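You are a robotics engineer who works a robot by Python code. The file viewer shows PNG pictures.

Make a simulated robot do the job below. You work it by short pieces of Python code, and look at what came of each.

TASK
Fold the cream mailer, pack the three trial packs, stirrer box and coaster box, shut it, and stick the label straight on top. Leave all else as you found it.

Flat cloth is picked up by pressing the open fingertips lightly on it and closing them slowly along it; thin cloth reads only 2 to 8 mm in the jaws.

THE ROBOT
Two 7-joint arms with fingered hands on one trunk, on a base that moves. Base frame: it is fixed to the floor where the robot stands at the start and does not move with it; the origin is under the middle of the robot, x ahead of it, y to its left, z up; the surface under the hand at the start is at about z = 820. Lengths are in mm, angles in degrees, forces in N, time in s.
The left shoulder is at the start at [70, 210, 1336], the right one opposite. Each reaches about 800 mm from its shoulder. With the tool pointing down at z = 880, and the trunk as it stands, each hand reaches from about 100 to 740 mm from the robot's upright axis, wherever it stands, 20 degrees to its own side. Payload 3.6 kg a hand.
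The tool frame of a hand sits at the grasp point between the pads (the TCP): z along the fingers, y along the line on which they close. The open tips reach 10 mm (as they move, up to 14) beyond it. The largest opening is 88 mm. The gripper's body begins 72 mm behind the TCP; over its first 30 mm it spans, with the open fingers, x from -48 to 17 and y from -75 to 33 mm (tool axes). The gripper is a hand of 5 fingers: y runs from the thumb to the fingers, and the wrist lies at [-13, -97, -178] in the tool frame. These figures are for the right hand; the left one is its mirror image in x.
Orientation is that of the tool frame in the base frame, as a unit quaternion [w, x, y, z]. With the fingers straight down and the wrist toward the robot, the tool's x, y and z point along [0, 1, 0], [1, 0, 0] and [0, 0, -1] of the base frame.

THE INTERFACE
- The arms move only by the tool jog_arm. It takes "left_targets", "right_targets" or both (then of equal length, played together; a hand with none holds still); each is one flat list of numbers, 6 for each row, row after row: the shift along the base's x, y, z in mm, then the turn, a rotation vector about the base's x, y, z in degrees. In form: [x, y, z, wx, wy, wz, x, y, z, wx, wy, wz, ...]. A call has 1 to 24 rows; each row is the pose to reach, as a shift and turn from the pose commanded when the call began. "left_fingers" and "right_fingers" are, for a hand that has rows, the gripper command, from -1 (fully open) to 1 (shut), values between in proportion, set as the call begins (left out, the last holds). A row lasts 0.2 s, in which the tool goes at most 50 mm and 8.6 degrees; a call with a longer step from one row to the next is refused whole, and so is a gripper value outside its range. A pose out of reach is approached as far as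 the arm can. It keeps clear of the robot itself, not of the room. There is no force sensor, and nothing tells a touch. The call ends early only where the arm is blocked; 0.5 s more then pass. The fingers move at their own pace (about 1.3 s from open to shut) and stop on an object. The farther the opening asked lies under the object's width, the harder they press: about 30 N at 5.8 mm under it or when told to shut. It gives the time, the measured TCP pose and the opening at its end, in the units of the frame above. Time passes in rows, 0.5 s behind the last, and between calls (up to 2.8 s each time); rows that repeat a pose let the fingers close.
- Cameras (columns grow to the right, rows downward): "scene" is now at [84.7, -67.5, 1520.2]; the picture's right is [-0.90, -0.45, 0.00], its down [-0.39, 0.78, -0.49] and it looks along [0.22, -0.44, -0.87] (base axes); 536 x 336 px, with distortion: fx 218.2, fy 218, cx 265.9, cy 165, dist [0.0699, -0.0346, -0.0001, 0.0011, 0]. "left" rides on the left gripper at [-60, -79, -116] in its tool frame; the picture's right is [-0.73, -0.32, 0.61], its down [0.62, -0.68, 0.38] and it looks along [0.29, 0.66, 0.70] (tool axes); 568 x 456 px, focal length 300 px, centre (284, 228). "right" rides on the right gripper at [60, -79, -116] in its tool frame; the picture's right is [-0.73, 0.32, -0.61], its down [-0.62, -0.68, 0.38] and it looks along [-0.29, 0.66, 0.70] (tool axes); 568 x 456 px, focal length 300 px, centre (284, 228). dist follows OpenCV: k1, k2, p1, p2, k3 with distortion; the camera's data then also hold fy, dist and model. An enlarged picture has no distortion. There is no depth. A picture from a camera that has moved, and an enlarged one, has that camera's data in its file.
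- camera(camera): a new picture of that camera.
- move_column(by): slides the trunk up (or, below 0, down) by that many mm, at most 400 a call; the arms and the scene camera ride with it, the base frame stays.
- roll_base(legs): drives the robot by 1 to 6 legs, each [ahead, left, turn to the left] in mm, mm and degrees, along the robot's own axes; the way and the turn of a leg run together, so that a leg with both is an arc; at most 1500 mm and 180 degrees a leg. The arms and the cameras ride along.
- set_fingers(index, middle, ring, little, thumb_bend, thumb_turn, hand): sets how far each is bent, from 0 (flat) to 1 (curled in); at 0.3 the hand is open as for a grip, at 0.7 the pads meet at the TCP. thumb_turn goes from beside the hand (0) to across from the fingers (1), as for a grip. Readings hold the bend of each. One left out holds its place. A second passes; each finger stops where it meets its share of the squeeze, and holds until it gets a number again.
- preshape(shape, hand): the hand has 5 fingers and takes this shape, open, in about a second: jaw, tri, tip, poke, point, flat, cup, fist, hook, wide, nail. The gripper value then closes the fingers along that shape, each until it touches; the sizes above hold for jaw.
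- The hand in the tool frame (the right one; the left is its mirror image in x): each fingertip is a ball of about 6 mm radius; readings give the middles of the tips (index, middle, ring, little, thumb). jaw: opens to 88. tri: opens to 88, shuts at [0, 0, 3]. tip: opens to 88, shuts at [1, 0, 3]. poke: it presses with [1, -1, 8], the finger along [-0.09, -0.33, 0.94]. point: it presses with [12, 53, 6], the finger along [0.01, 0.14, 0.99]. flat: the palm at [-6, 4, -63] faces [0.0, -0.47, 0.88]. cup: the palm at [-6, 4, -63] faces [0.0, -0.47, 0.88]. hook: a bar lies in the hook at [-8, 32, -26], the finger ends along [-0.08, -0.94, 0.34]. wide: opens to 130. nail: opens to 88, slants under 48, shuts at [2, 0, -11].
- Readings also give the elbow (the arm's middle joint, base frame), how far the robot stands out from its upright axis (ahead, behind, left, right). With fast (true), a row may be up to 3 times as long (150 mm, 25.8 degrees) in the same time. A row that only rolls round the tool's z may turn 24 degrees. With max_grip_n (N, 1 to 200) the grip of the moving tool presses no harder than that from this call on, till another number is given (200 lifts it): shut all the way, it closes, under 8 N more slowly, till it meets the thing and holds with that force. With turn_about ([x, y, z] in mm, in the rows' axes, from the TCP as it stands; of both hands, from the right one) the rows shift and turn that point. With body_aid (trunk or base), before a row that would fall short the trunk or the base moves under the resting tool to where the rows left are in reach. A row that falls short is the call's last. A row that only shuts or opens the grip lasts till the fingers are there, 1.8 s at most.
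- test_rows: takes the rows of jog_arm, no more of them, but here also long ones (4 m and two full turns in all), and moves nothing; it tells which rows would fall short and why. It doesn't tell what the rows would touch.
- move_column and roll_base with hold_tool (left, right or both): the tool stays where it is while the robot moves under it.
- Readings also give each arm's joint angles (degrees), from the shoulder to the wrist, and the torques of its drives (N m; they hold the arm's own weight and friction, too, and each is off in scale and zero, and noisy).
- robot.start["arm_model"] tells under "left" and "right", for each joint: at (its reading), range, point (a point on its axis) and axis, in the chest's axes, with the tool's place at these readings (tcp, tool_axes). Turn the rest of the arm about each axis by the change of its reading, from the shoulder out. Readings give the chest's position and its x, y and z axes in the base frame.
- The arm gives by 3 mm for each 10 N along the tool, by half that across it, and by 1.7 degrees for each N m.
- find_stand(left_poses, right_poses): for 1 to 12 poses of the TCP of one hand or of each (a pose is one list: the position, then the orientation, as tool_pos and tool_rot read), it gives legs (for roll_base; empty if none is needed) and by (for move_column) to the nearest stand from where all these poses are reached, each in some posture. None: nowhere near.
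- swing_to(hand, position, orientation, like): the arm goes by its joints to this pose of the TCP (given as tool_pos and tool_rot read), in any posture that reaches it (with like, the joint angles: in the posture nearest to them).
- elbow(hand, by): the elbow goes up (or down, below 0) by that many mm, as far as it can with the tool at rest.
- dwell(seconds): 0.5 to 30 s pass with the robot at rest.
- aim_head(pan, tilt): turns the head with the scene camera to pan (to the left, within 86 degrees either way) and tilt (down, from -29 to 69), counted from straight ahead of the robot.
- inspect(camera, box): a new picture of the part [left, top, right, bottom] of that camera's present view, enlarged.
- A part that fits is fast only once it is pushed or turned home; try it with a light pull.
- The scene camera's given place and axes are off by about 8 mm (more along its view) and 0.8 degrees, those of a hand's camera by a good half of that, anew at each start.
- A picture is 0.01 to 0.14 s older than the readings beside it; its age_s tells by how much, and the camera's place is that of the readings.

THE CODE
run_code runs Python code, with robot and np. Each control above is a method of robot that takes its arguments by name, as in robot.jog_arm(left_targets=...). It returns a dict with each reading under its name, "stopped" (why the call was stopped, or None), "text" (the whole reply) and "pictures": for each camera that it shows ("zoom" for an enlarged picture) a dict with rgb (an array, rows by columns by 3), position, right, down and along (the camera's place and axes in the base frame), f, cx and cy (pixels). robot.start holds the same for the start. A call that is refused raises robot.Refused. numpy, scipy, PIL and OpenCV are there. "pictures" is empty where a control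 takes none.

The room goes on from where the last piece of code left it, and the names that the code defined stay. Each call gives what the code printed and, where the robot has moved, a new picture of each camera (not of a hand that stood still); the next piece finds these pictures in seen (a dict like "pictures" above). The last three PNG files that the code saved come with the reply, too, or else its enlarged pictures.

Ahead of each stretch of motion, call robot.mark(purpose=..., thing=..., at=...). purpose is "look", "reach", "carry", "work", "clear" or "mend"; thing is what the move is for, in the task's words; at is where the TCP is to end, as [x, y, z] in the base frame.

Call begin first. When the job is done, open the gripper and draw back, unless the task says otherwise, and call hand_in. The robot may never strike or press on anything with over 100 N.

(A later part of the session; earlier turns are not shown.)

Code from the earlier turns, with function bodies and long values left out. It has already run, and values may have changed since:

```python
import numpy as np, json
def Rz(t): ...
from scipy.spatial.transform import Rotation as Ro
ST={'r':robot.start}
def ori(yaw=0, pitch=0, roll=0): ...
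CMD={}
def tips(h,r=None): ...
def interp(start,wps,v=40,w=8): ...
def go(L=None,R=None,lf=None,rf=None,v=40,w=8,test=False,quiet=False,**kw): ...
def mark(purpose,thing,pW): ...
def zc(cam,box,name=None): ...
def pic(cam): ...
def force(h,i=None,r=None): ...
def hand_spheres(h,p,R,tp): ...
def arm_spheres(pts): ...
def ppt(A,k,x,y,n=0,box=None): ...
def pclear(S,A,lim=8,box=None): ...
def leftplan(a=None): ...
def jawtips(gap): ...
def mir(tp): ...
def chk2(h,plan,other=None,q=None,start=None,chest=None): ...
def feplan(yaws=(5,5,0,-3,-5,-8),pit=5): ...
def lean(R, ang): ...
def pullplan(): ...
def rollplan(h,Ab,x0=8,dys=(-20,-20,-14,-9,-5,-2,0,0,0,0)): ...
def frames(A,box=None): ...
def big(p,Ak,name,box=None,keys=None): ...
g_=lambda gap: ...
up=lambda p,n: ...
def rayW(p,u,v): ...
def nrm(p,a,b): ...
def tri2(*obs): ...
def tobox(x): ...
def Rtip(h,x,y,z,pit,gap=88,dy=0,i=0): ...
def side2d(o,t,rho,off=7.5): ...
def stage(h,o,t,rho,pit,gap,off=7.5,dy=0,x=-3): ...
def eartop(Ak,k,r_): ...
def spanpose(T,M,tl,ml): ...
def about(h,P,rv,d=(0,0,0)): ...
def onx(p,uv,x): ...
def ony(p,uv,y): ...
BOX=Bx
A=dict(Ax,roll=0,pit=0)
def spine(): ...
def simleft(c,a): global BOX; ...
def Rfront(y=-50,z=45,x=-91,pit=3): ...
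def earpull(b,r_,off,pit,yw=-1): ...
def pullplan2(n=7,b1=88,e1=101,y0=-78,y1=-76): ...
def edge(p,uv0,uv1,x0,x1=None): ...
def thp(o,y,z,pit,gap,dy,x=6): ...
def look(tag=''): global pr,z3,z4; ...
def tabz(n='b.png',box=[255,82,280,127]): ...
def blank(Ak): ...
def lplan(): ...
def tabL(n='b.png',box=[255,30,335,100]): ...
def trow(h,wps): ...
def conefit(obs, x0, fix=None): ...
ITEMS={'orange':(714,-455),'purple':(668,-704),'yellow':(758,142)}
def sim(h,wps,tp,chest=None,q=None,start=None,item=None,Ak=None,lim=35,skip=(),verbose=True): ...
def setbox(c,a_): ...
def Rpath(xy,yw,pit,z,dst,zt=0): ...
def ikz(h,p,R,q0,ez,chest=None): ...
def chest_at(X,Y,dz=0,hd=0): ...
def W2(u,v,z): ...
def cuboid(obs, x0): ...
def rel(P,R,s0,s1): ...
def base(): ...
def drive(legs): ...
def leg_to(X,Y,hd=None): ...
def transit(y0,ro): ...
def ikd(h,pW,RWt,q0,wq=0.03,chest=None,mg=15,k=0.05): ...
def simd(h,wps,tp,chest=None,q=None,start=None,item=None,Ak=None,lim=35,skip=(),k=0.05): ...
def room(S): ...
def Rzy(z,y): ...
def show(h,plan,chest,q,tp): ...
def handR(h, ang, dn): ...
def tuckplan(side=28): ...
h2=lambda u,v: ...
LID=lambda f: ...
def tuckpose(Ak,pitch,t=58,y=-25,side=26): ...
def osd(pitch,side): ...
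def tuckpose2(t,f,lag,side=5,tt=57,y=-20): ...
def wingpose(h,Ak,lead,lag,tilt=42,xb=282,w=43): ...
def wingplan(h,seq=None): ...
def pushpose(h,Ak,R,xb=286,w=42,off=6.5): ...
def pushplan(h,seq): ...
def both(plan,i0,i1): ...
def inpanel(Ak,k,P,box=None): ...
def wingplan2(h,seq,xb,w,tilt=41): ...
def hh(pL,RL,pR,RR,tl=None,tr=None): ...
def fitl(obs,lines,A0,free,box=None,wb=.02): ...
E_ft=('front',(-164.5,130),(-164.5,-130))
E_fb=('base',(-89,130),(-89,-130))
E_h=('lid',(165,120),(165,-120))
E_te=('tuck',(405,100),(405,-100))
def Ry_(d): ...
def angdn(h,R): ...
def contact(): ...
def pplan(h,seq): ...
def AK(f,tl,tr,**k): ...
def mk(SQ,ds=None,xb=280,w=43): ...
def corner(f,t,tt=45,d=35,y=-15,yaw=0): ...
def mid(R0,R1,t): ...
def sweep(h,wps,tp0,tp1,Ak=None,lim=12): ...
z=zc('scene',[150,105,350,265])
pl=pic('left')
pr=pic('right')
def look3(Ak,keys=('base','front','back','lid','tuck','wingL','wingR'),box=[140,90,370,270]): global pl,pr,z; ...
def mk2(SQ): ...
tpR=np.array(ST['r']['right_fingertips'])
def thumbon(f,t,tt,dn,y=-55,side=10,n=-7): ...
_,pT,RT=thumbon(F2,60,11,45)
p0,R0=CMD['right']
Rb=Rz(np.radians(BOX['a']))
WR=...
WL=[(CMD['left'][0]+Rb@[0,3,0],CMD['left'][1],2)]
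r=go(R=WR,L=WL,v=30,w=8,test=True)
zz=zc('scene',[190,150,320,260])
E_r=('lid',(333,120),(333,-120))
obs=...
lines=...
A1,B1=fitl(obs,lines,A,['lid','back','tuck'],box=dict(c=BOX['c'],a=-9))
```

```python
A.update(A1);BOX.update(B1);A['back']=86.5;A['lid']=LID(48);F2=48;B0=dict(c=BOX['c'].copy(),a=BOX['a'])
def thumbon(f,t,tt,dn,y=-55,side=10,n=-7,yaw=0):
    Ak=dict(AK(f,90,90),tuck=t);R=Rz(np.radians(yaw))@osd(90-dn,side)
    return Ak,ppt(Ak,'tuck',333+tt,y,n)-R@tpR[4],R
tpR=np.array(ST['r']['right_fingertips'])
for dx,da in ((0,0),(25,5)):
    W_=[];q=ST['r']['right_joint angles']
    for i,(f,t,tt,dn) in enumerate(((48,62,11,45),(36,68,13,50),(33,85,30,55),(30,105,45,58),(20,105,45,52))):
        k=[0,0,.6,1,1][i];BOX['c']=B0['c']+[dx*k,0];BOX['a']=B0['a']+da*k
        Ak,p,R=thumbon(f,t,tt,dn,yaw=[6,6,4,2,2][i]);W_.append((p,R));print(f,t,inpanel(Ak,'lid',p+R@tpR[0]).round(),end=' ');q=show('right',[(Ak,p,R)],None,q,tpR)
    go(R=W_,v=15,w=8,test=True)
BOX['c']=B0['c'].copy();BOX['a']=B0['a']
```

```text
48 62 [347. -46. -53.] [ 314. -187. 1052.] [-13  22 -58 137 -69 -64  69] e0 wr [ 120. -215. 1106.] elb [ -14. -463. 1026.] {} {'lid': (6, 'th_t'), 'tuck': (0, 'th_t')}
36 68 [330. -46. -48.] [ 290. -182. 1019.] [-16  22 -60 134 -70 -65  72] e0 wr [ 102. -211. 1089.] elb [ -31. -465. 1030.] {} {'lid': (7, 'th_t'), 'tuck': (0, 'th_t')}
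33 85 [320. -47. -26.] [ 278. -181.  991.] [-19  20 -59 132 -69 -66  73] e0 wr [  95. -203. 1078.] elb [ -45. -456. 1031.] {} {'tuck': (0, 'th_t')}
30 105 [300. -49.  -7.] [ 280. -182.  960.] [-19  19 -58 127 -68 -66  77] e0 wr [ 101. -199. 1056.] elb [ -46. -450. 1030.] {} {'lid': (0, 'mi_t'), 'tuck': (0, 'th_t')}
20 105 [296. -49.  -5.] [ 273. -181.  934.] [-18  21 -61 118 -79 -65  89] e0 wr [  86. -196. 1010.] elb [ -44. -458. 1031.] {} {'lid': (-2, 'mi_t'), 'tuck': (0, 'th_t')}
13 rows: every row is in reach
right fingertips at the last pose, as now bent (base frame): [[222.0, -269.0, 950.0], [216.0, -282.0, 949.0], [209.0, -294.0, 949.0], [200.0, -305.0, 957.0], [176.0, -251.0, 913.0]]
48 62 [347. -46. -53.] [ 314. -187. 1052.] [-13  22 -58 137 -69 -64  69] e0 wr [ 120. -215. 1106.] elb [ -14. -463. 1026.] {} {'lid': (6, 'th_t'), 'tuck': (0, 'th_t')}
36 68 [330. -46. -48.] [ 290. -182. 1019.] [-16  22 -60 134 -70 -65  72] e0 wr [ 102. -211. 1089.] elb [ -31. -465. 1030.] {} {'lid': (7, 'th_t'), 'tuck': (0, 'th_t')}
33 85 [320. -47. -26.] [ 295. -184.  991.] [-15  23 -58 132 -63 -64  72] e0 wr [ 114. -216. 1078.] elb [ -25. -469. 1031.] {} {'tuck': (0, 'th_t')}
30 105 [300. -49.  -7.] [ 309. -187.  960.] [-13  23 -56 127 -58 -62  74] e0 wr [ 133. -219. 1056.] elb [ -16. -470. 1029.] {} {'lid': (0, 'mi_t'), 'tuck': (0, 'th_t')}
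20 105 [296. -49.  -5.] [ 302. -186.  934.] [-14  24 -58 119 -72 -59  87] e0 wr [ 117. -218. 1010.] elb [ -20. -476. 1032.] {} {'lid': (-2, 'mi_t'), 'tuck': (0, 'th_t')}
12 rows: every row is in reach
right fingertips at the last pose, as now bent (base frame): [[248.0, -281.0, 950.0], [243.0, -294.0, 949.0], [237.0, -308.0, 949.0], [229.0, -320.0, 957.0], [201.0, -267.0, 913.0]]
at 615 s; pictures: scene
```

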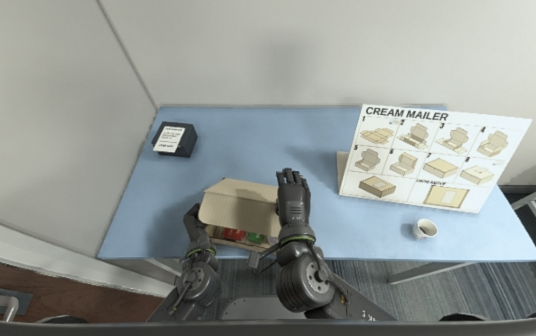

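```python
Rb=Rz(np.radians(BOX['a']));pL0,RL0=CMD['left'];tpL24=jawtips(22)*[-1,1,1]
A35=dict(AK(36,90,90),tuck=68)
Rpd=ori(-5,45);Rst=ori(-5.6-82,4)
pE=pL0-RL0[:,2]*40+Rb@[0,2,0]
WL1=[(pE,RL0,14),(pE+Rb@[0,45,4],RL0,22)]
sweep('left',WL1,tpL24,tpL24,Ak=dict(A,wingL=90),lim=8)
BS=dict(c=B0['c']+[24,0],a=B0['a']+5)
def bxs(x,y,z_,B=None):
    B=B or BS;return np.r_[B['c'],822.3]+Rz(np.radians(B['a']))@np.array([x,y,z_],float)
pS=bxs(91+12,-25,48)
WL2=[(np.array([380,85,1010.]),mid(RL0,Rpd,.5)),(np.array([450,60,1000.]),Rpd),(np.array([495,-50,965.]),mid(Rpd,Rst,.6)),(pS+[12,0,45],Rst),(pS,Rst)]
q=simd('left',WL1+WL2,tpL24,Ak=A,skip=tuple(ITEMS),lim=45)
print(pclear(hand_spheres('left',pS,Rst,tpL24),dict(AK(36,90,90),tuck=68),15,BS))
go(L=WL1+WL2,v=45,w=8.5,test=True)
```

```text
left [array([306.,   4., 962.]), array([314.,  49., 966.])] [(0, {'wingL': (7, 'th_t')}), (1, {'wingL': (3, 'th_t')}), (2, {'wingL': (5, 'th_t')}), (3, {'wingL': (6, 'th_t')})]
0 [306.   4. 962.] [-41  14 -22 126 -75 -41 167] e0 elb [-147.  111. 1070.] {'h:box': 2}
1 [314.  49. 966.] [-43  12 -11 128 -67 -31 162] e0 elb [-157.  106. 1077.] {'h:box': 13}
2 [ 380.   85. 1010.] [-30  38 -13 130 -54 -38 126] e0 elb [ -73.  232. 1089.] {'h:box': 36, 'a:wall': 26, 'a:handle': 29}
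3 [ 450.   60. 1000.] [ -5  49 -32 121 -46 -38  87] e0 elb [  34.  273. 1103.] {'h:box': 2, 'a:wall': -15, 'a:handle': 6}
4 [495. -50. 965.] [  75   48 -111   99   19   -6   48] e0 elb [ 240.  263. 1248.] {'h:box': 3, 'a:wall': -37, 'a:handle': 20}
5 [ 473. -172.  915.] [  91    8 -143   72    8   23   78] e0 elb [ 335.   80. 1296.] {'h:box': 13, 'a:wall': 18}
6 [ 461. -172.  870.] [  82    9 -138   67   -2   22   80] e0 elb [ 328.   84. 1252.] {'h:table': 40, 'h:box': 4}
{'back': (-5, 'th_p'), 'lid': (-5, 'th_p')}
32 rows: every row is in reach
left fingertips at the last pose, as now bent (base frame): [[371.0, -318.0, 867.0], [384.0, -323.0, 867.0], [399.0, -328.0, 869.0], [412.0, -329.0, 879.0], [379.0, -310.0, 866.0]]
at 615 s; pictures: scene
```

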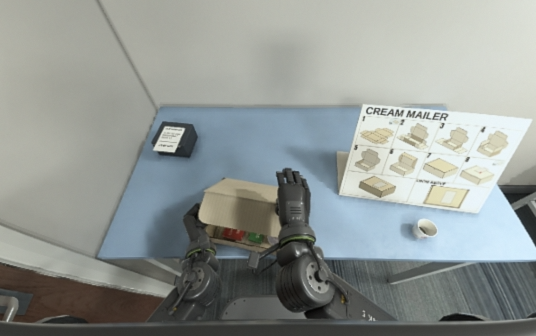

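```python
tpLO=jawtips(88)*[-1,1,1]
def stopR(e,B,yaw=0):
    return Rz(np.radians(B['a']+yaw))@Rzy(np.array([0,-np.cos(np.radians(e)),-np.sin(np.radians(e))]),np.array([1.,0,0]))
Rst=stopR(48,BS);pS=bxs(91+9,-25,50)-Rst@tpLO[4];print(pS,np.degrees(np.linalg.norm(Ro.from_matrix(Rst@RL0.T).as_rotvec())))
WL2=[(np.array([420,75,985.]),mid(RL0,Rst,.1)),(np.array([510,30,985.]),mid(RL0,Rst,.4)),(np.array([535,-85,945.]),mid(RL0,Rst,.8)),(pS+[14,10,22],Rst),(pS,Rst)]
q=simd('left',WL1[:2],tpL24,Ak=A,skip=tuple(ITEMS),lim=45)
q=simd('left',WL2,tpLO,Ak=A35,skip=tuple(ITEMS),lim=45,q=q,start=WL1[1][:2])
print(pclear(hand_spheres('left',pS,Rst,tpLO),dict(AK(36,90,90),tuck=68),25,BS),pclear(hand_spheres('left',pS,Rst,tpLO),dict(AK(48,90,90),tuck=68),25,BS))
for a in ((48,62,11,45),(36,68,13,50),(30,105,45,58)):
    Ak,p,R=thumbon(*a,yaw=5);print(min(hh(pl_,Rl_,p,R,tpLO,tpR) for pl_,Rl_ in interp(WL1[1][:2],WL2,40,10)))
go(L=WL1+WL2,v=45,w=8.5,test=True)
```

```text
[ 507.61628696 -175.67818571  873.04314483] 82.63778606066498
0 [306.   4. 962.] [-41  14 -22 126 -75 -41 167] e0 elb [-147.  111. 1070.] {'h:box': 2}
1 [314.  49. 966.] [-43  12 -11 128 -67 -31 162] e0 elb [-157.  106. 1077.] {'h:box': 13}
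0 [420.  75. 985.] [-21  29 -14 122 -37 -38 147] e0 elb [ -45.  193. 1053.] {'h:box': 9, 'a:handle': 33}
1 [510.  30. 985.] [  8  44 -34 107 -11 -31 130] e0 elb [  84.  250. 1088.] {'a:wall': 8, 'a:handle': 1}
2 [535. -85. 945.] [ 45  40 -75  89  19 -19 104] e0 elb [ 211.  229. 1143.] {'a:wall': 7, 'a:handle': 11}
3 [ 522. -166.  895.] [ 59  27 -98  74  32 -11  95] e0 elb [ 271.  164. 1164.] {'h:box': 34, 'a:wall': 42}
4 [ 508. -176.  873.] [ 53  25 -94  73  27 -12  95] e0 elb [ 260.  156. 1141.] {'h:table': 31, 'h:box': 16, 'a:box': 20}
{'back': (-2, 'th_p'), 'lid': (1, 'th_p'), 'wingL': (12, 'wrist')} {'back': (-2, 'th_p'), 'lid': (-11, 'wrist'), 'wingL': (-6, 'wrist')}
(95, 'cam', 'ix_t')
(98, 'cam', 'ix_t')
(105, 'cam', 'ix_d')
20 rows: every row is in reach
left fingertips at the last pose, as now bent (base frame): [[422.0, -342.0, 874.0], [427.0, -333.0, 865.0], [433.0, -321.0, 855.0], [438.0, -306.0, 855.0], [414.0, -334.0, 871.0]]
at 615 s; pictures: scene
```

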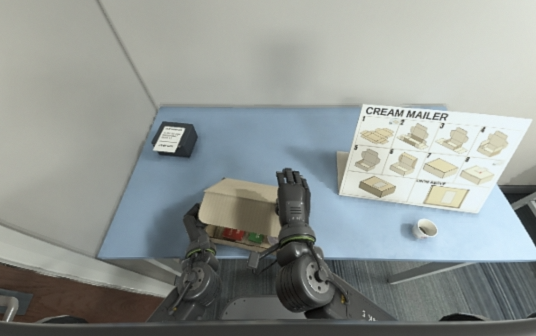

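```python
_,p1,R1=thumbon(47.5,63,12,45,yaw=6,n=-6.5)
mark('work','lid of the mailer',p1)
go(R=[(p1+[3,0,5],R1),(p1,R1,5)],v=14,quiet=True)
print(force('right')[0])
mark('clear','left lid wing',WL1[1][0])
go(L=[(pL0,RL0),(pL0-RL0[:,2]*4,RL0)]+WL1,lf=g_(22),v=20)
look3(dict(A,lid=LID(47.5)))
```

```text
[-1.8 -1.1 -2.8]
t 620.3 stopped None
left W [313.2  48.3 964.3] off [-0.9 -0.4 -1.4] [-0.  -0.1 -0. ] w 21.6 jaw q [-40  24 -19 128 -69 -43 171] elb [-132.  162. 1084.]
right W [ 311.6 -187.6 1051.1] off [-0.1 -0.8  1. ] [ 0.1 -0.2  0.1] w 47.6 jaw q [-12  22 -59 136 -70 -65  70] elb [ -13. -467. 1029.]
left [-6.5 -1.3  2.7] [[-4.5, 17.6, 2.9], [9.1, 16.8, 3.3], [23.0, 17.7, -0.5], [36.6, 18.7, -9.8], [-0.4, -18.5, 2.5]]
right [-1.9  0.5 -0.4] [[4.8, 30.1, 3.7], [-8.0, 29.6, 3.1], [-23.3, 30.3, -0.1], [-35.7, 32.6, -10.6], [-0.2, -29.0, 2.5]]
at 620 s; pictures: scene, right, left, z.png, pl.png, pr.png
```

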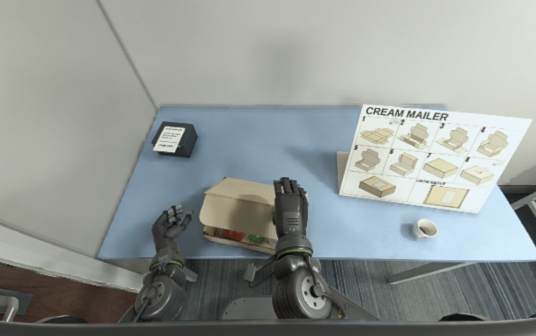

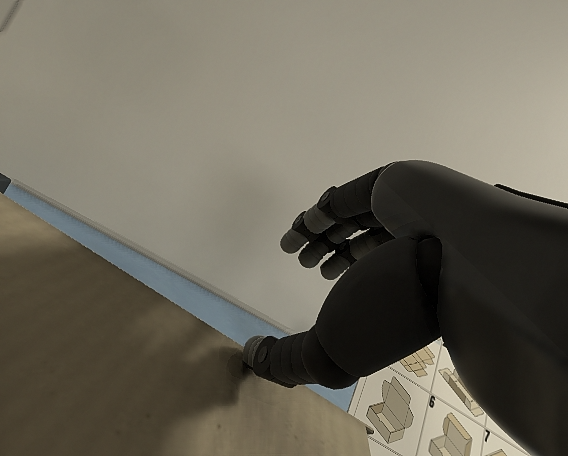

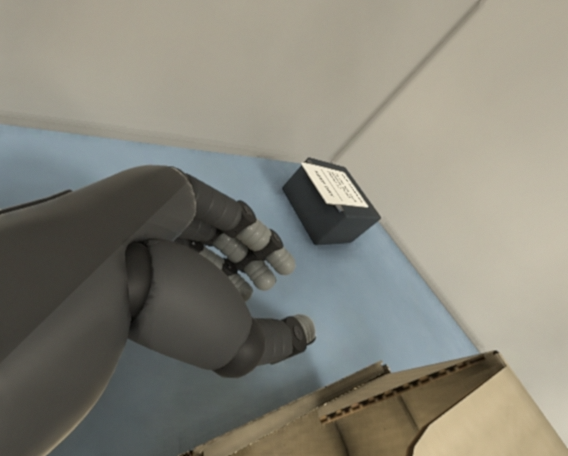

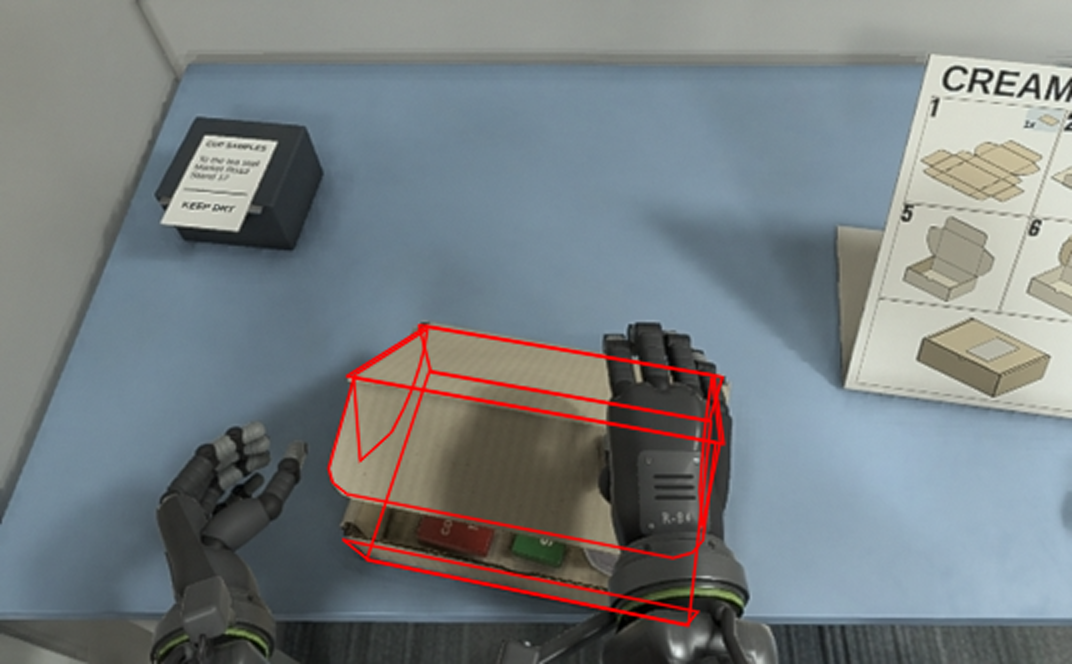

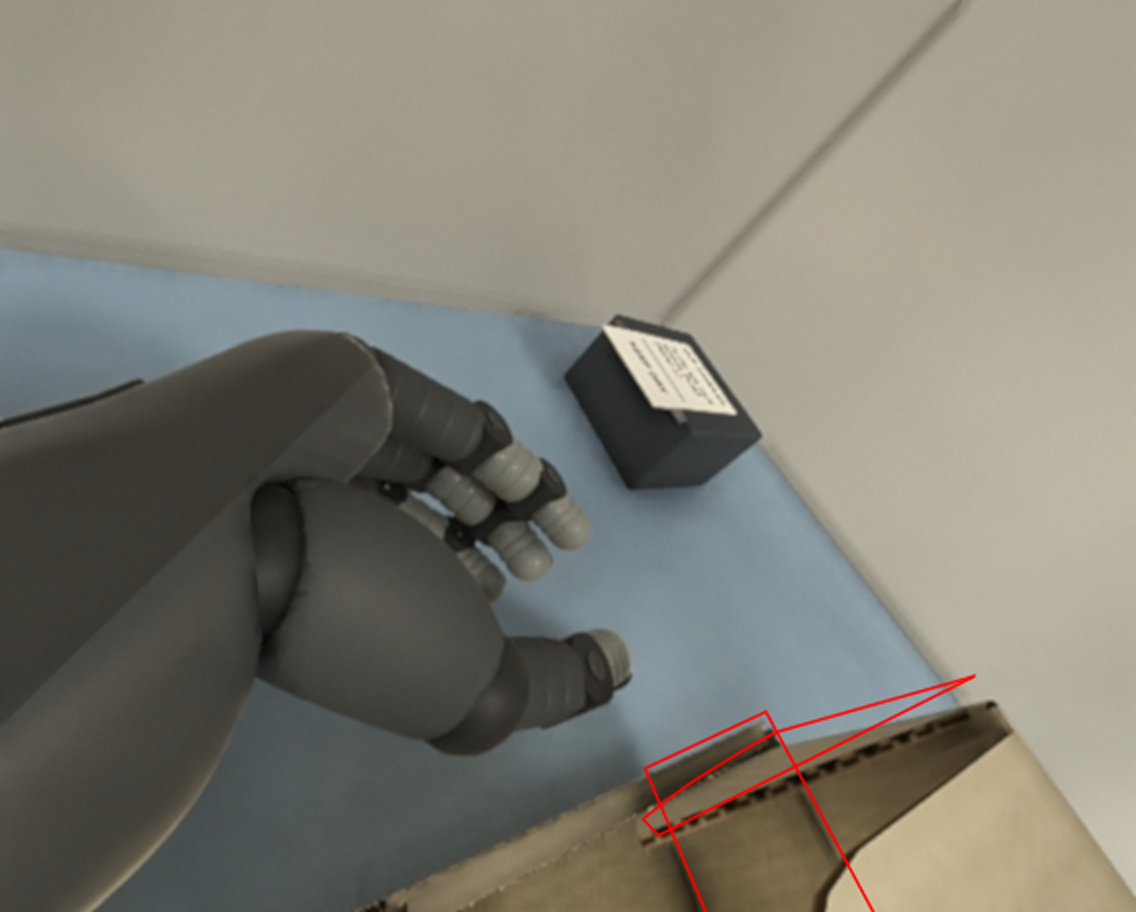

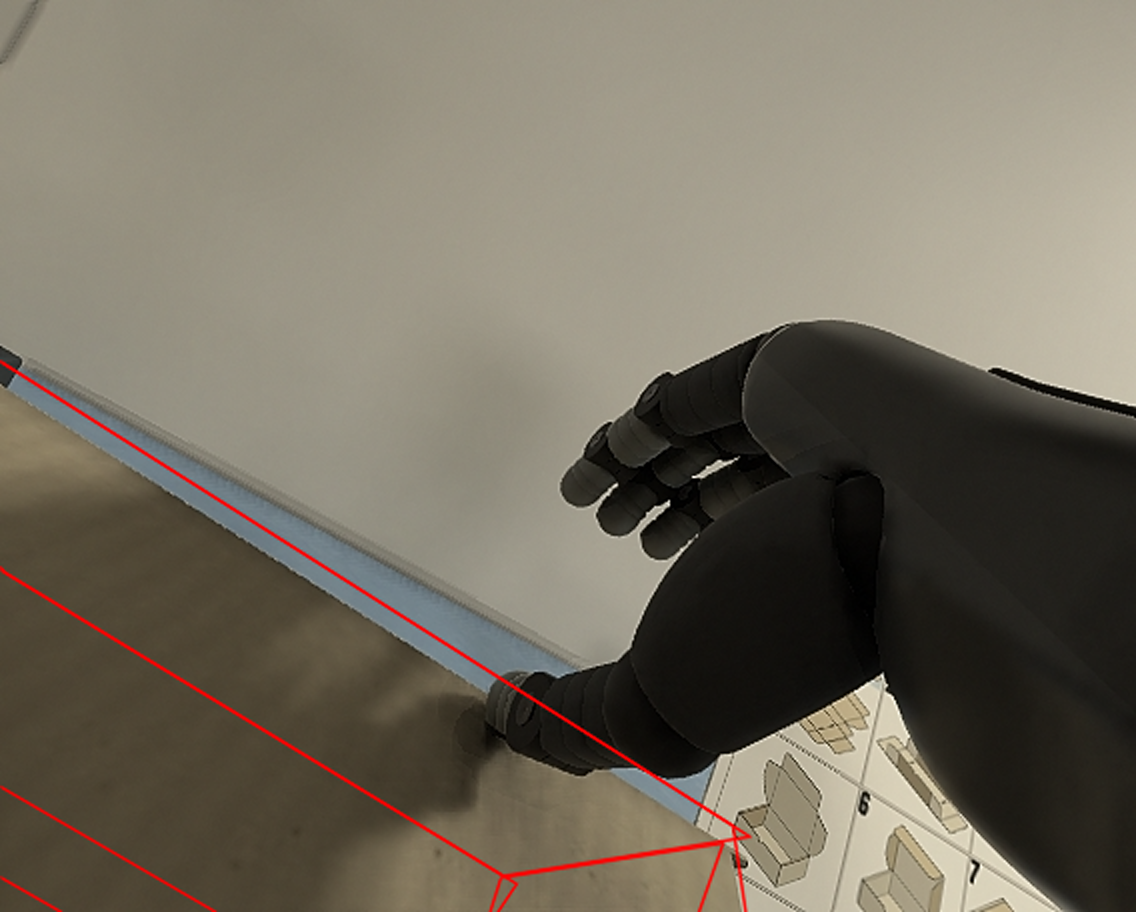

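```python
zz=zc('scene',[190,160,320,262]);up(zz,'z2.png');up(pl,'pl.png')
```

```text
at 620 s; pictures: z2.png, pl.png
```

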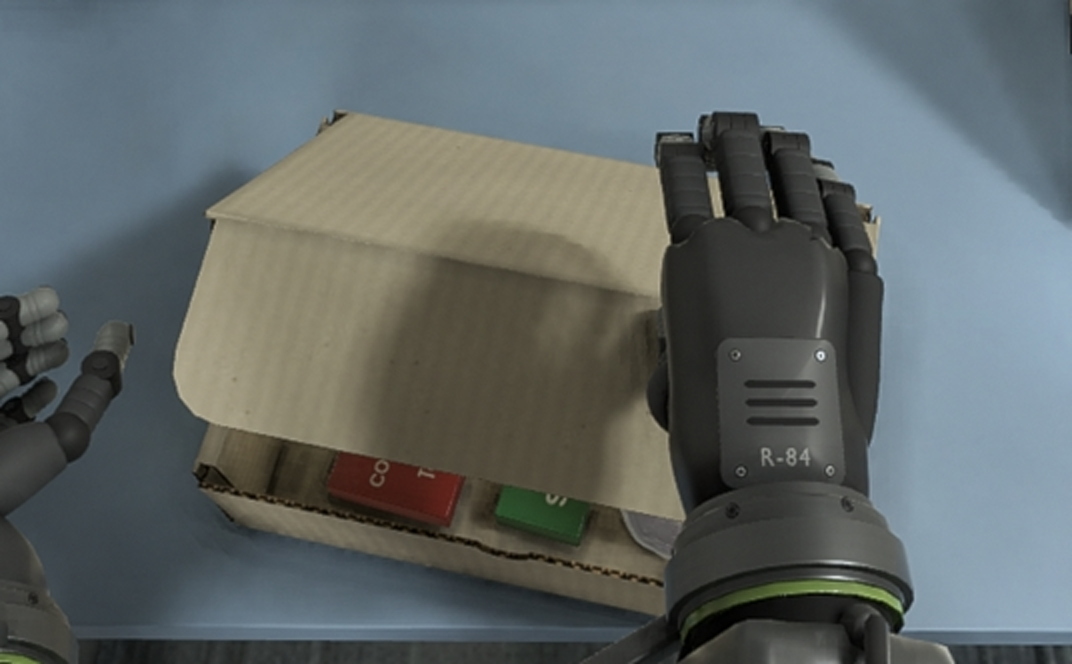

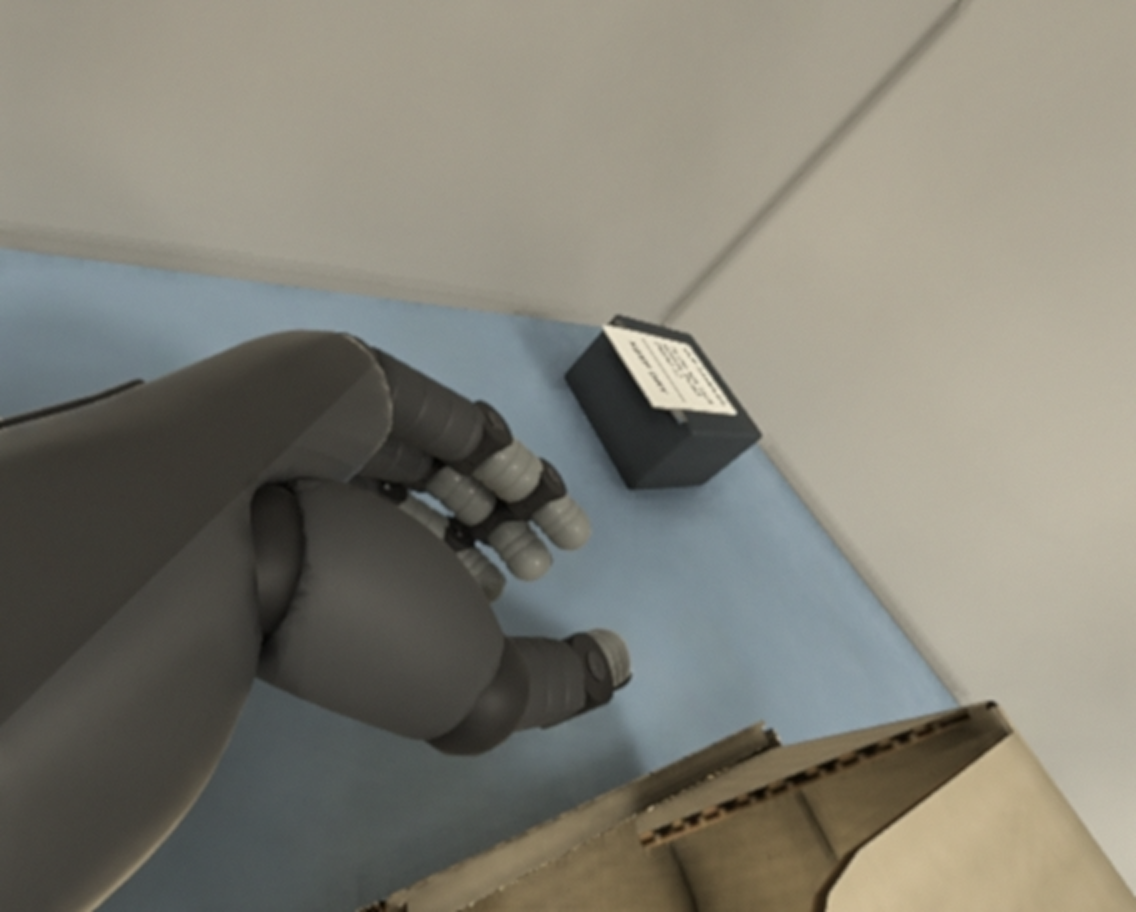

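```python
obs=[(zz,'lid',(333,122),h2(207,214)),(zz,'front',(-164.5,0),h2(505,551)),(zz,'lid',(165,122),h2(347,112)),(zz,'front',(-164.5,130),h2(199,485)),(zz,'base',(-89,131),h2(236,526)),(pl,'lid',(333,122),h2(993,705)),(pl,'wingL',(302,191),h2(643,841)),(pl,'back',(164.5,130),h2(773,733))]
lines=[(zz,*E_te,h2(230,427)),(zz,*E_te,h2(670,519)),(zz,*E_h,h2(400,121)),(zz,*E_h,h2(650,165)),(zz,*E_ft,h2(280,502)),(zz,*E_ft,h2(650,580)),(zz,*E_fb,h2(310,541)),(zz,*E_fb,h2(650,614)),
(pr,*E_r,h2(10,390)),(pr,*E_r,h2(690,823))]
A1,B1=fitl(obs,lines,dict(A,wingL=90),['lid','back','tuck','front','wingL'])
A2,B2=fitl(obs,lines,dict(A,wingL=90),['lid','back','tuck','front','wingL','pit'])
print(180-A1['back']-A1['lid'],inpanel(A1,'tuck',tips('right')[4],B1).round(1))
```

```text
fit {'lid': 48.1, 'back': 86.2, 'tuck': 60.6, 'front': 85.5, 'wingL': 89.7} [ 337.6 -140. ] -11.4 res [1.9 0.5 3.6 1.5 2.8 3.4 1.2 6.2] [-0.6 -0.3  1.4  2.1 -0.   0.7  0.1  0.7  0.8  1.2]
fit {'lid': 50.1, 'back': 87.8, 'tuck': 60.6, 'front': 81.7, 'wingL': 88.7, 'pit': 3.6} [ 335.1 -140.5] -11.1 res [2.9 0.6 4.1 0.7 0.9 2.2 0.9 5.5] [-0.5 -0.9  1.6  1.8  0.1  0.2  0.1 -0.   1.   0.9]
45.63064510236313 [339.9 -53.7 -10.5]
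at 620 s; pictures: none, as the robot has not moved
```

```python
A.update(A1);BOX.update(B1);B0=dict(c=BOX['c'].copy(),a=BOX['a']);BS=dict(c=B0['c']+[24,0],a=B0['a']+5)
WR=[thumbon(f,t,tt,dn,y=-54,yaw=6.5,n=-9.5)[1:] for f,t,tt,dn in ((41,65,10,47),(35,68,13,50))]
Rst=stopR(54,BS,-3);pS=bxs(93+9,-25,50)-Rst@tpLO[4];print(pS)
RL0=CMD['left'][1]
WL2=[(np.array([420,68,990.]),mid(RL0,Rst,.08)),(np.array([505,30,1000.]),mid(RL0,Rst,.3)),(np.array([540,-85,960.]),mid(RL0,Rst,.75)),(pS+[14,10,22],Rst),(pS,Rst)]
simd('left',WL2,tpLO,Ak=dict(AK(37,90,90),tuck=68),skip=tuple(ITEMS),lim=45)
mark('work','lid of the mailer',WR[-1][0])
go(R=[(p,R,7) for p,R in WR],L=WL2[:2],lf=-1,v=30,w=7)
look3(dict(AK(35,90,90),tuck=68))
```

```text
[ 509.57084122 -183.74660191  873.10901699]
0 [420.  68. 990.] [-20  31 -17 123 -39 -43 150] e0 elb [ -37.  199. 1054.] {'h:box': 11, 'a:handle': 27}
1 [ 505.   30. 1000.] [  5  41 -31 112 -17 -39 133] e0 elb [  74.  238. 1076.] {'a:wall': 20, 'a:handle': 3}
2 [540. -85. 960.] [ 44  40 -71  92  21 -25  98] e0 elb [ 210.  228. 1141.] {'a:wall': 14, 'a:handle': 7}
3 [ 524. -174.  895.] [ 61  24 -99  73  44 -16  80] e0 elb [ 281.  152. 1170.] {'h:box': 37, 'a:wall': 41}
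4 [ 510. -184.  873.] [ 56  23 -95  72  38 -16  81] e0 elb [ 270.  145. 1149.] {'h:table': 33, 'h:box': 24, 'a:box': 31}
t 623.4 stopped None
left W [ 505.7   28.5 1000.6] off [ 0.7 -1.5  0.6] [-0.3  0.1  0. ] w 79.4 jaw q [  3  39 -29 112 -15 -38 130] elb [  67.  230. 1072.]
right W [ 286.5 -184.5 1018.8] off [-1.5 -1.1  0.3] [-0.  -0.2  0.2] w 47.9 jaw q [-16  23 -61 135 -71 -65  72] elb [ -34. -467. 1031.]
left [-7.2 -0.2  1.1] [[-6.1, 48.6, 2.0], [9.3, 49.8, 2.7], [23.2, 50.0, 1.1], [36.0, 48.4, -16.3], [0.3, -50.9, 0.8]]
right [-1.9 -0.5  1.3] [[4.8, 30.1, 3.7], [-8.0, 29.6, 3.1], [-23.3, 30.3, -0.1], [-35.7, 32.6, -10.6], [0.6, -31.3, 1.8]]
at 624 s; pictures: scene, right, left, z.png, pl.png, pr.png
```

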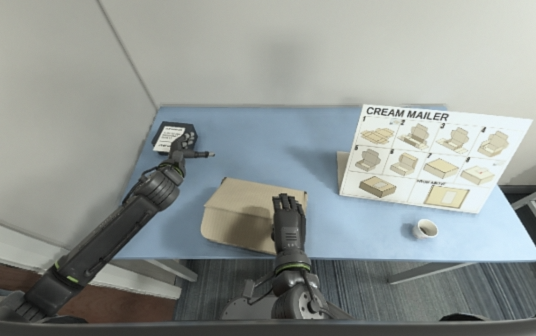

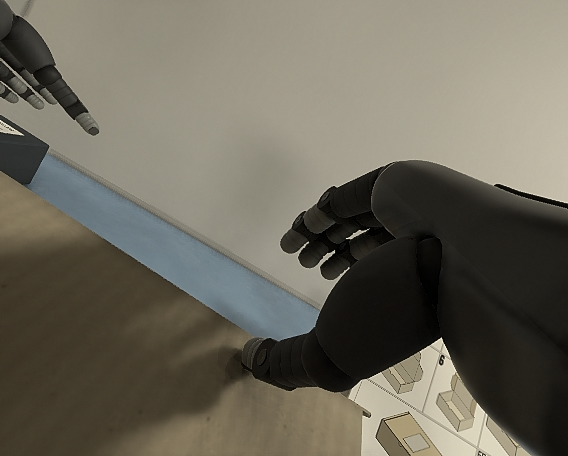

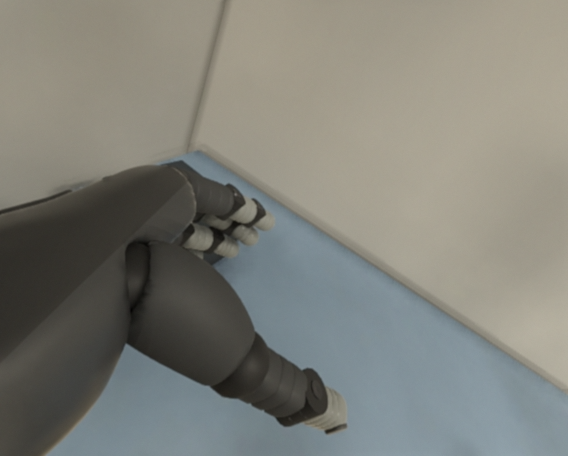

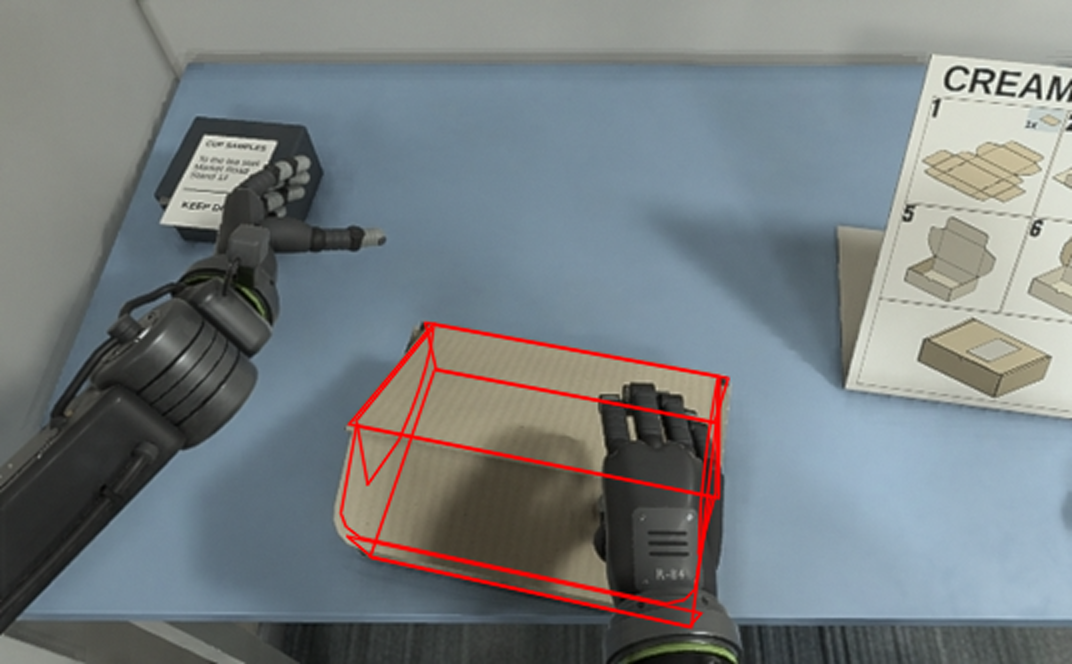

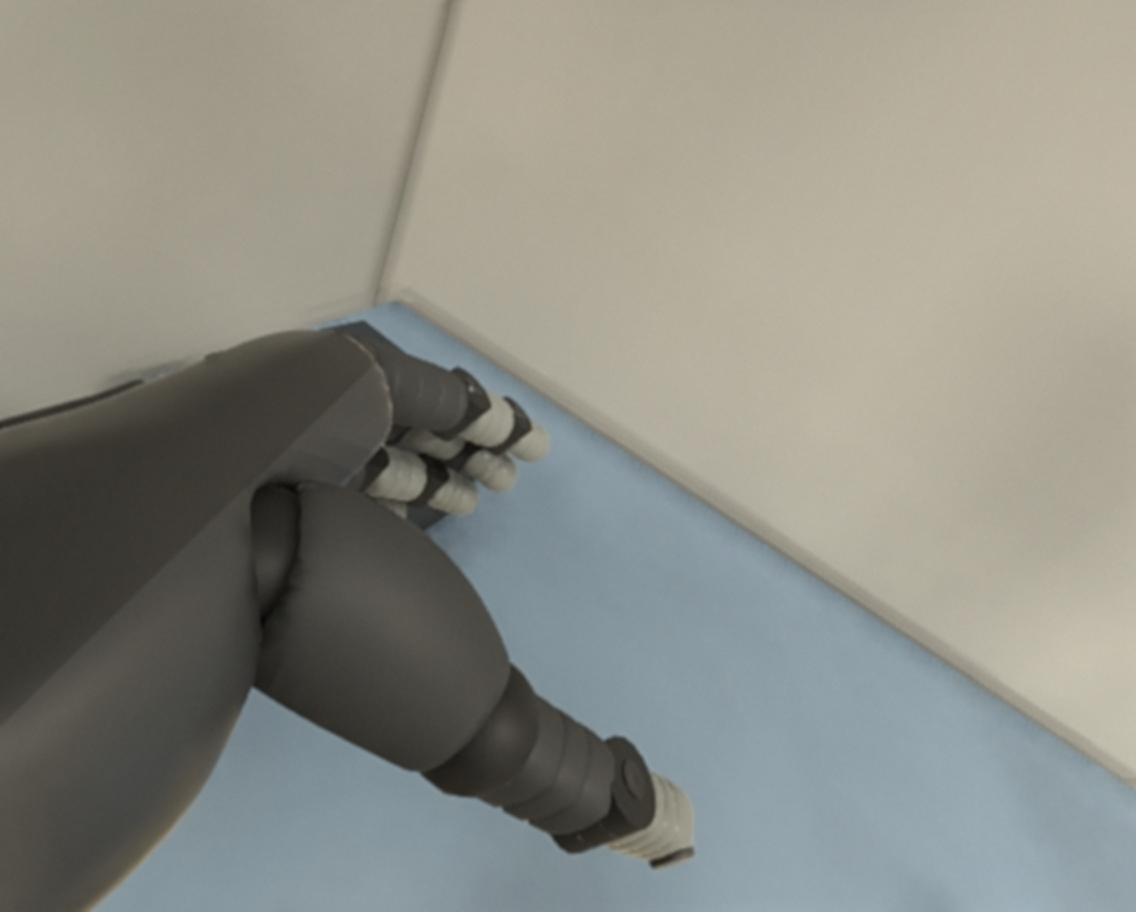

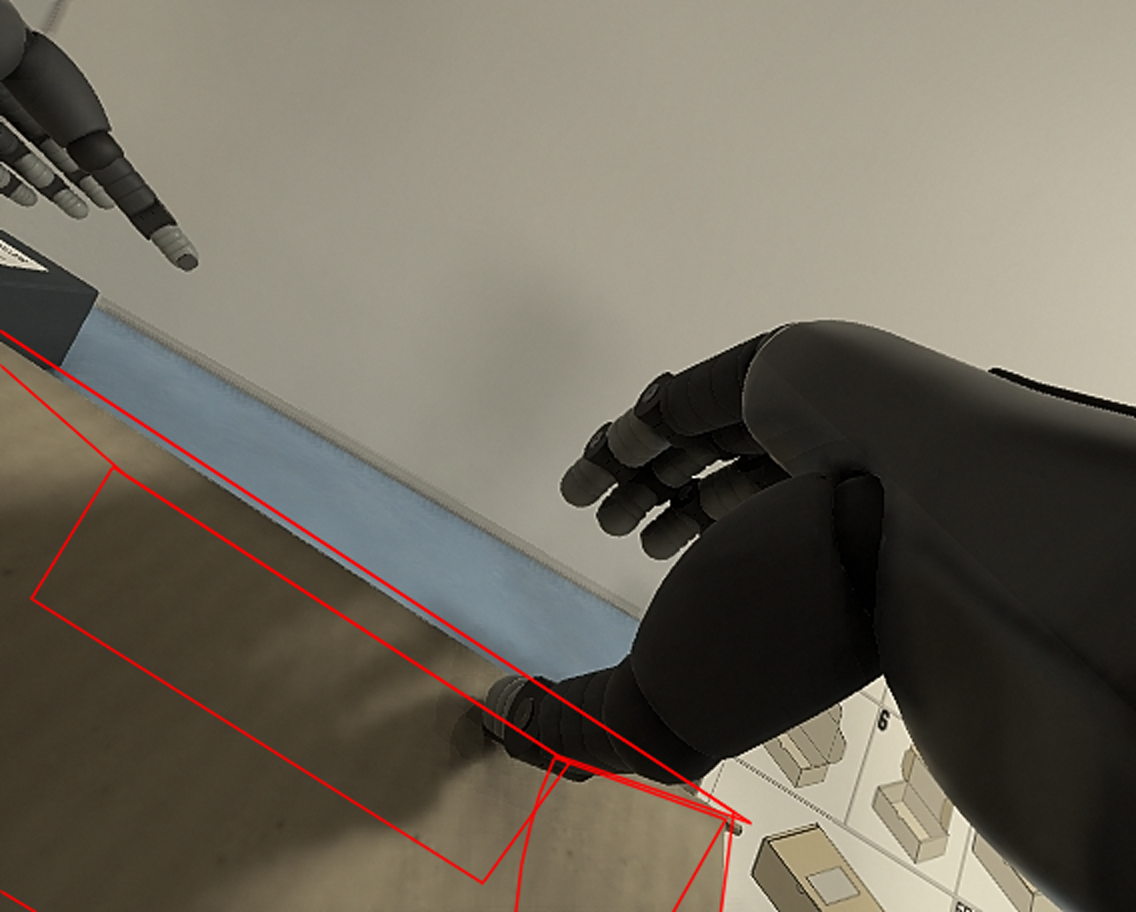

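```python
def elbtrace(h,wps,q=None,start=None):
    q=np.array(ST['r'][h+'_joint angles']) if q is None else q;o=[]
    for p,R in interp(start or CMD[h],wps,25,8):
        q,e,pts=ikd(h,p,R,q);d=room(np.r_[arm_spheres(pts),[[*pts[3],64]]]);o.append((*pts[3].round(),d['wall'],d['handle'],round(e)))
    return np.array(o).astype(int)
A35=dict(AK(34.5,90,90),tuck=61);Rl=CMD['left'][1]
for W_ in ([(np.array([520,-40,1005.]),mid(Rl,Rst,.15)),(np.array([540,-120,965.]),mid(Rl,Rst,.55)),(pS+[14,5,22],Rst),(pS,Rst)],
           [(np.array([540,-30,995.]),mid(Rl,Rst,.1)),(np.array([555,-115,955.]),mid(Rl,Rst,.5)),(pS+[16,5,22],Rst),(pS,Rst)]):
    print(elbtrace('left',W_).tolist());simd('left',W_,tpLO,Ak=A35,skip=tuple(ITEMS),lim=45)
```

```text
[[84, 226, 1068, 32, 8, 0], [100, 219, 1067, 39, 13, 0], [115, 211, 1067, 47, 21, 0], [134, 210, 1073, 48, 30, 0], [154, 208, 1081, 50, 43, 0], [175, 203, 1090, 55, 62, 0], [197, 195, 1101, 63, 85, 0], [214, 191, 1112, 67, 103, 0], [232, 183, 1124, 75, 127, 0], [253, 170, 1139, 88, 154, 0], [274, 151, 1156, 107, 188, 0], [269, 149, 1147, 109, 181, 0], [263, 146, 1138, 112, 174, 0]]
0 [ 520.  -40. 1005.] [ 14  35 -39 109 -10 -42 120] e0 elb [ 115.  211. 1067.] {'a:wall': 32, 'a:handle': 8}
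1 [ 540. -120.  965.] [ 35  32 -60  93  11 -33 100] e0 elb [ 197.  195. 1101.] {'a:handle': 30}
2 [ 524. -179.  895.] [ 57  24 -93  73  46 -19  73] e0 elb [ 274.  151. 1156.] {'h:box': 38}
3 [ 510. -184.  873.] [ 53  23 -90  72  40 -18  74] e0 elb [ 263.  146. 1138.] {'h:table': 33, 'h:box': 24, 'a:box': 34}
[[87, 221, 1065, 37, 10, 0], [104, 211, 1063, 47, 18, 0], [121, 200, 1062, 58, 30, 0], [138, 200, 1068, 58, 37, 0], [157, 198, 1076, 60, 50, 0], [177, 193, 1085, 65, 67, 0], [198, 186, 1096, 72, 89, 0], [216, 185, 1110, 73, 107, 0], [236, 179, 1126, 79, 131, 0], [258, 168, 1144, 90, 161, 0], [281, 149, 1166, 109, 198, 0], [274, 148, 1155, 110, 189, 0], [268, 146, 1145, 112, 181, 0]]
0 [540. -30. 995.] [ 15  32 -38 104 -12 -39 123] e0 elb [ 121.  200. 1062.] {'h:box': 44, 'a:wall': 37, 'a:handle': 10}
1 [ 555. -115.  955.] [ 35  30 -59  89   7 -31 104] e0 elb [ 198.  186. 1096.] {'h:box': 44, 'a:handle': 37, 'a:box': 44}
2 [ 526. -179.  895.] [ 60  23 -97  73  44 -17  78] e0 elb [ 281.  149. 1166.] {'h:box': 40}
3 [ 510. -184.  873.] [ 55  23 -94  72  38 -17  79] e0 elb [ 268.  146. 1145.] {'h:table': 33, 'h:box': 24, 'a:box': 36}
at 624 s; pictures: none, as the robot has not moved
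```

```python
WLs=[(np.array([540,-30,995.]),mid(Rl,Rst,.1)),(np.array([555,-115,955.]),mid(Rl,Rst,.5)),(pS+[16,5,22],Rst),(pS,Rst,14)]
def th_on(B,*a,**k):
    c,a_=BOX['c'],BOX['a'];BOX['c'],BOX['a']=np.array(B['c'],float),B['a']
    try: return thumbon(*a,**k)
    finally: BOX['c'],BOX['a']=c,a_
Bm=dict(c=B0['c']+[24,0],a=B0['a']+3)
WR=[th_on(B0,35,64,30,50,y=-54,yaw=6.5,n=-9.5)[1:],th_on(B0,35,72,43,51,y=-54,yaw=6.5,n=-9.5)[1:],th_on(B0,34.5,85,45,53,y=-54,yaw=6.5,n=-9.5)[1:],th_on(Bm,34,90,45,54,y=-54,yaw=4,n=-9.5)[1:]]
print([w[0].round() for w in WR])
r=go(R=WR,v=10,test=True)
if 'every row is in reach' in r['text']:
    mark('reach','back wall of the mailer',pS)
    go(L=WLs,v=32,w=7)
    mark('work','tuck flap of the mailer',WR[-1][0])
    go(R=WR,v=9)
    z=zc('scene',[190,150,320,262]); pl=pic('left'); pr=pic('right');up(z,'z.png');up(pl,'pl.png');up(pr,'pr.png')
    for h in ('left','right'): print(h,force(h)[0],ST['r'][h+'_fingertips'])
```

```text
[array([ 273., -180., 1011.]), array([ 265., -179.,  999.]), array([ 269., -179.,  987.]), array([ 297., -184.,  982.])]
9 rows: every row is in reach
right fingertips at the last pose, as now bent (base frame): [[245.0, -279.0, 997.0], [240.0, -292.0, 996.0], [234.0, -305.0, 996.0], [225.0, -317.0, 1004.0], [197.0, -263.0, 962.0]]
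t 628.9 stopped None
left W [ 510.  -185.3  873.3] off [ 0.4 -1.6  0.2] [ 0.   0.2 -0.1] w 79.4 jaw q [ 55  23 -94  73  37 -17  81] elb [ 270.  144. 1148.]
right W [ 286.8 -185.5 1018.7] off [-1.1 -2.1  0.2] [ 0.1 -0.   0.3] w 49.4 jaw q [-17  23 -61 135 -71 -65  72] elb [ -30. -468. 1034.]
t 631.6 stopped None
left W [ 510.3 -185.3  873.4] off [ 0.8 -1.6  0.3] [0.1 0.1 0.1] w 79.3 jaw q [ 55  23 -94  73  37 -17  81] elb [ 270.  144. 1148.]
right W [ 295.5 -186.3  981.2] off [-1.7 -2.1 -0.5] [0.1 0.1 0.2] w 48.3 jaw q [-15  24 -59 130 -66 -64  76] elb [ -25. -474. 1031.]
left [-5.5  1.   0.2] [[-6.1, 48.6, 2.0], [9.3, 49.8, 2.7], [23.2, 50.0, 1.1], [36.0, 48.4, -16.3], [0.2, -49.7, 0.8]]
right [0.4 0.7 1.6] [[4.8, 30.1, 3.7], [-8.0, 29.6, 3.1], [-23.3, 30.3, -0.1], [-35.7, 32.6, -10.6], [-0.8, -32.4, 2.7]]
at 632 s; pictures: scene, right, left, z.png, pl.png, pr.png
```

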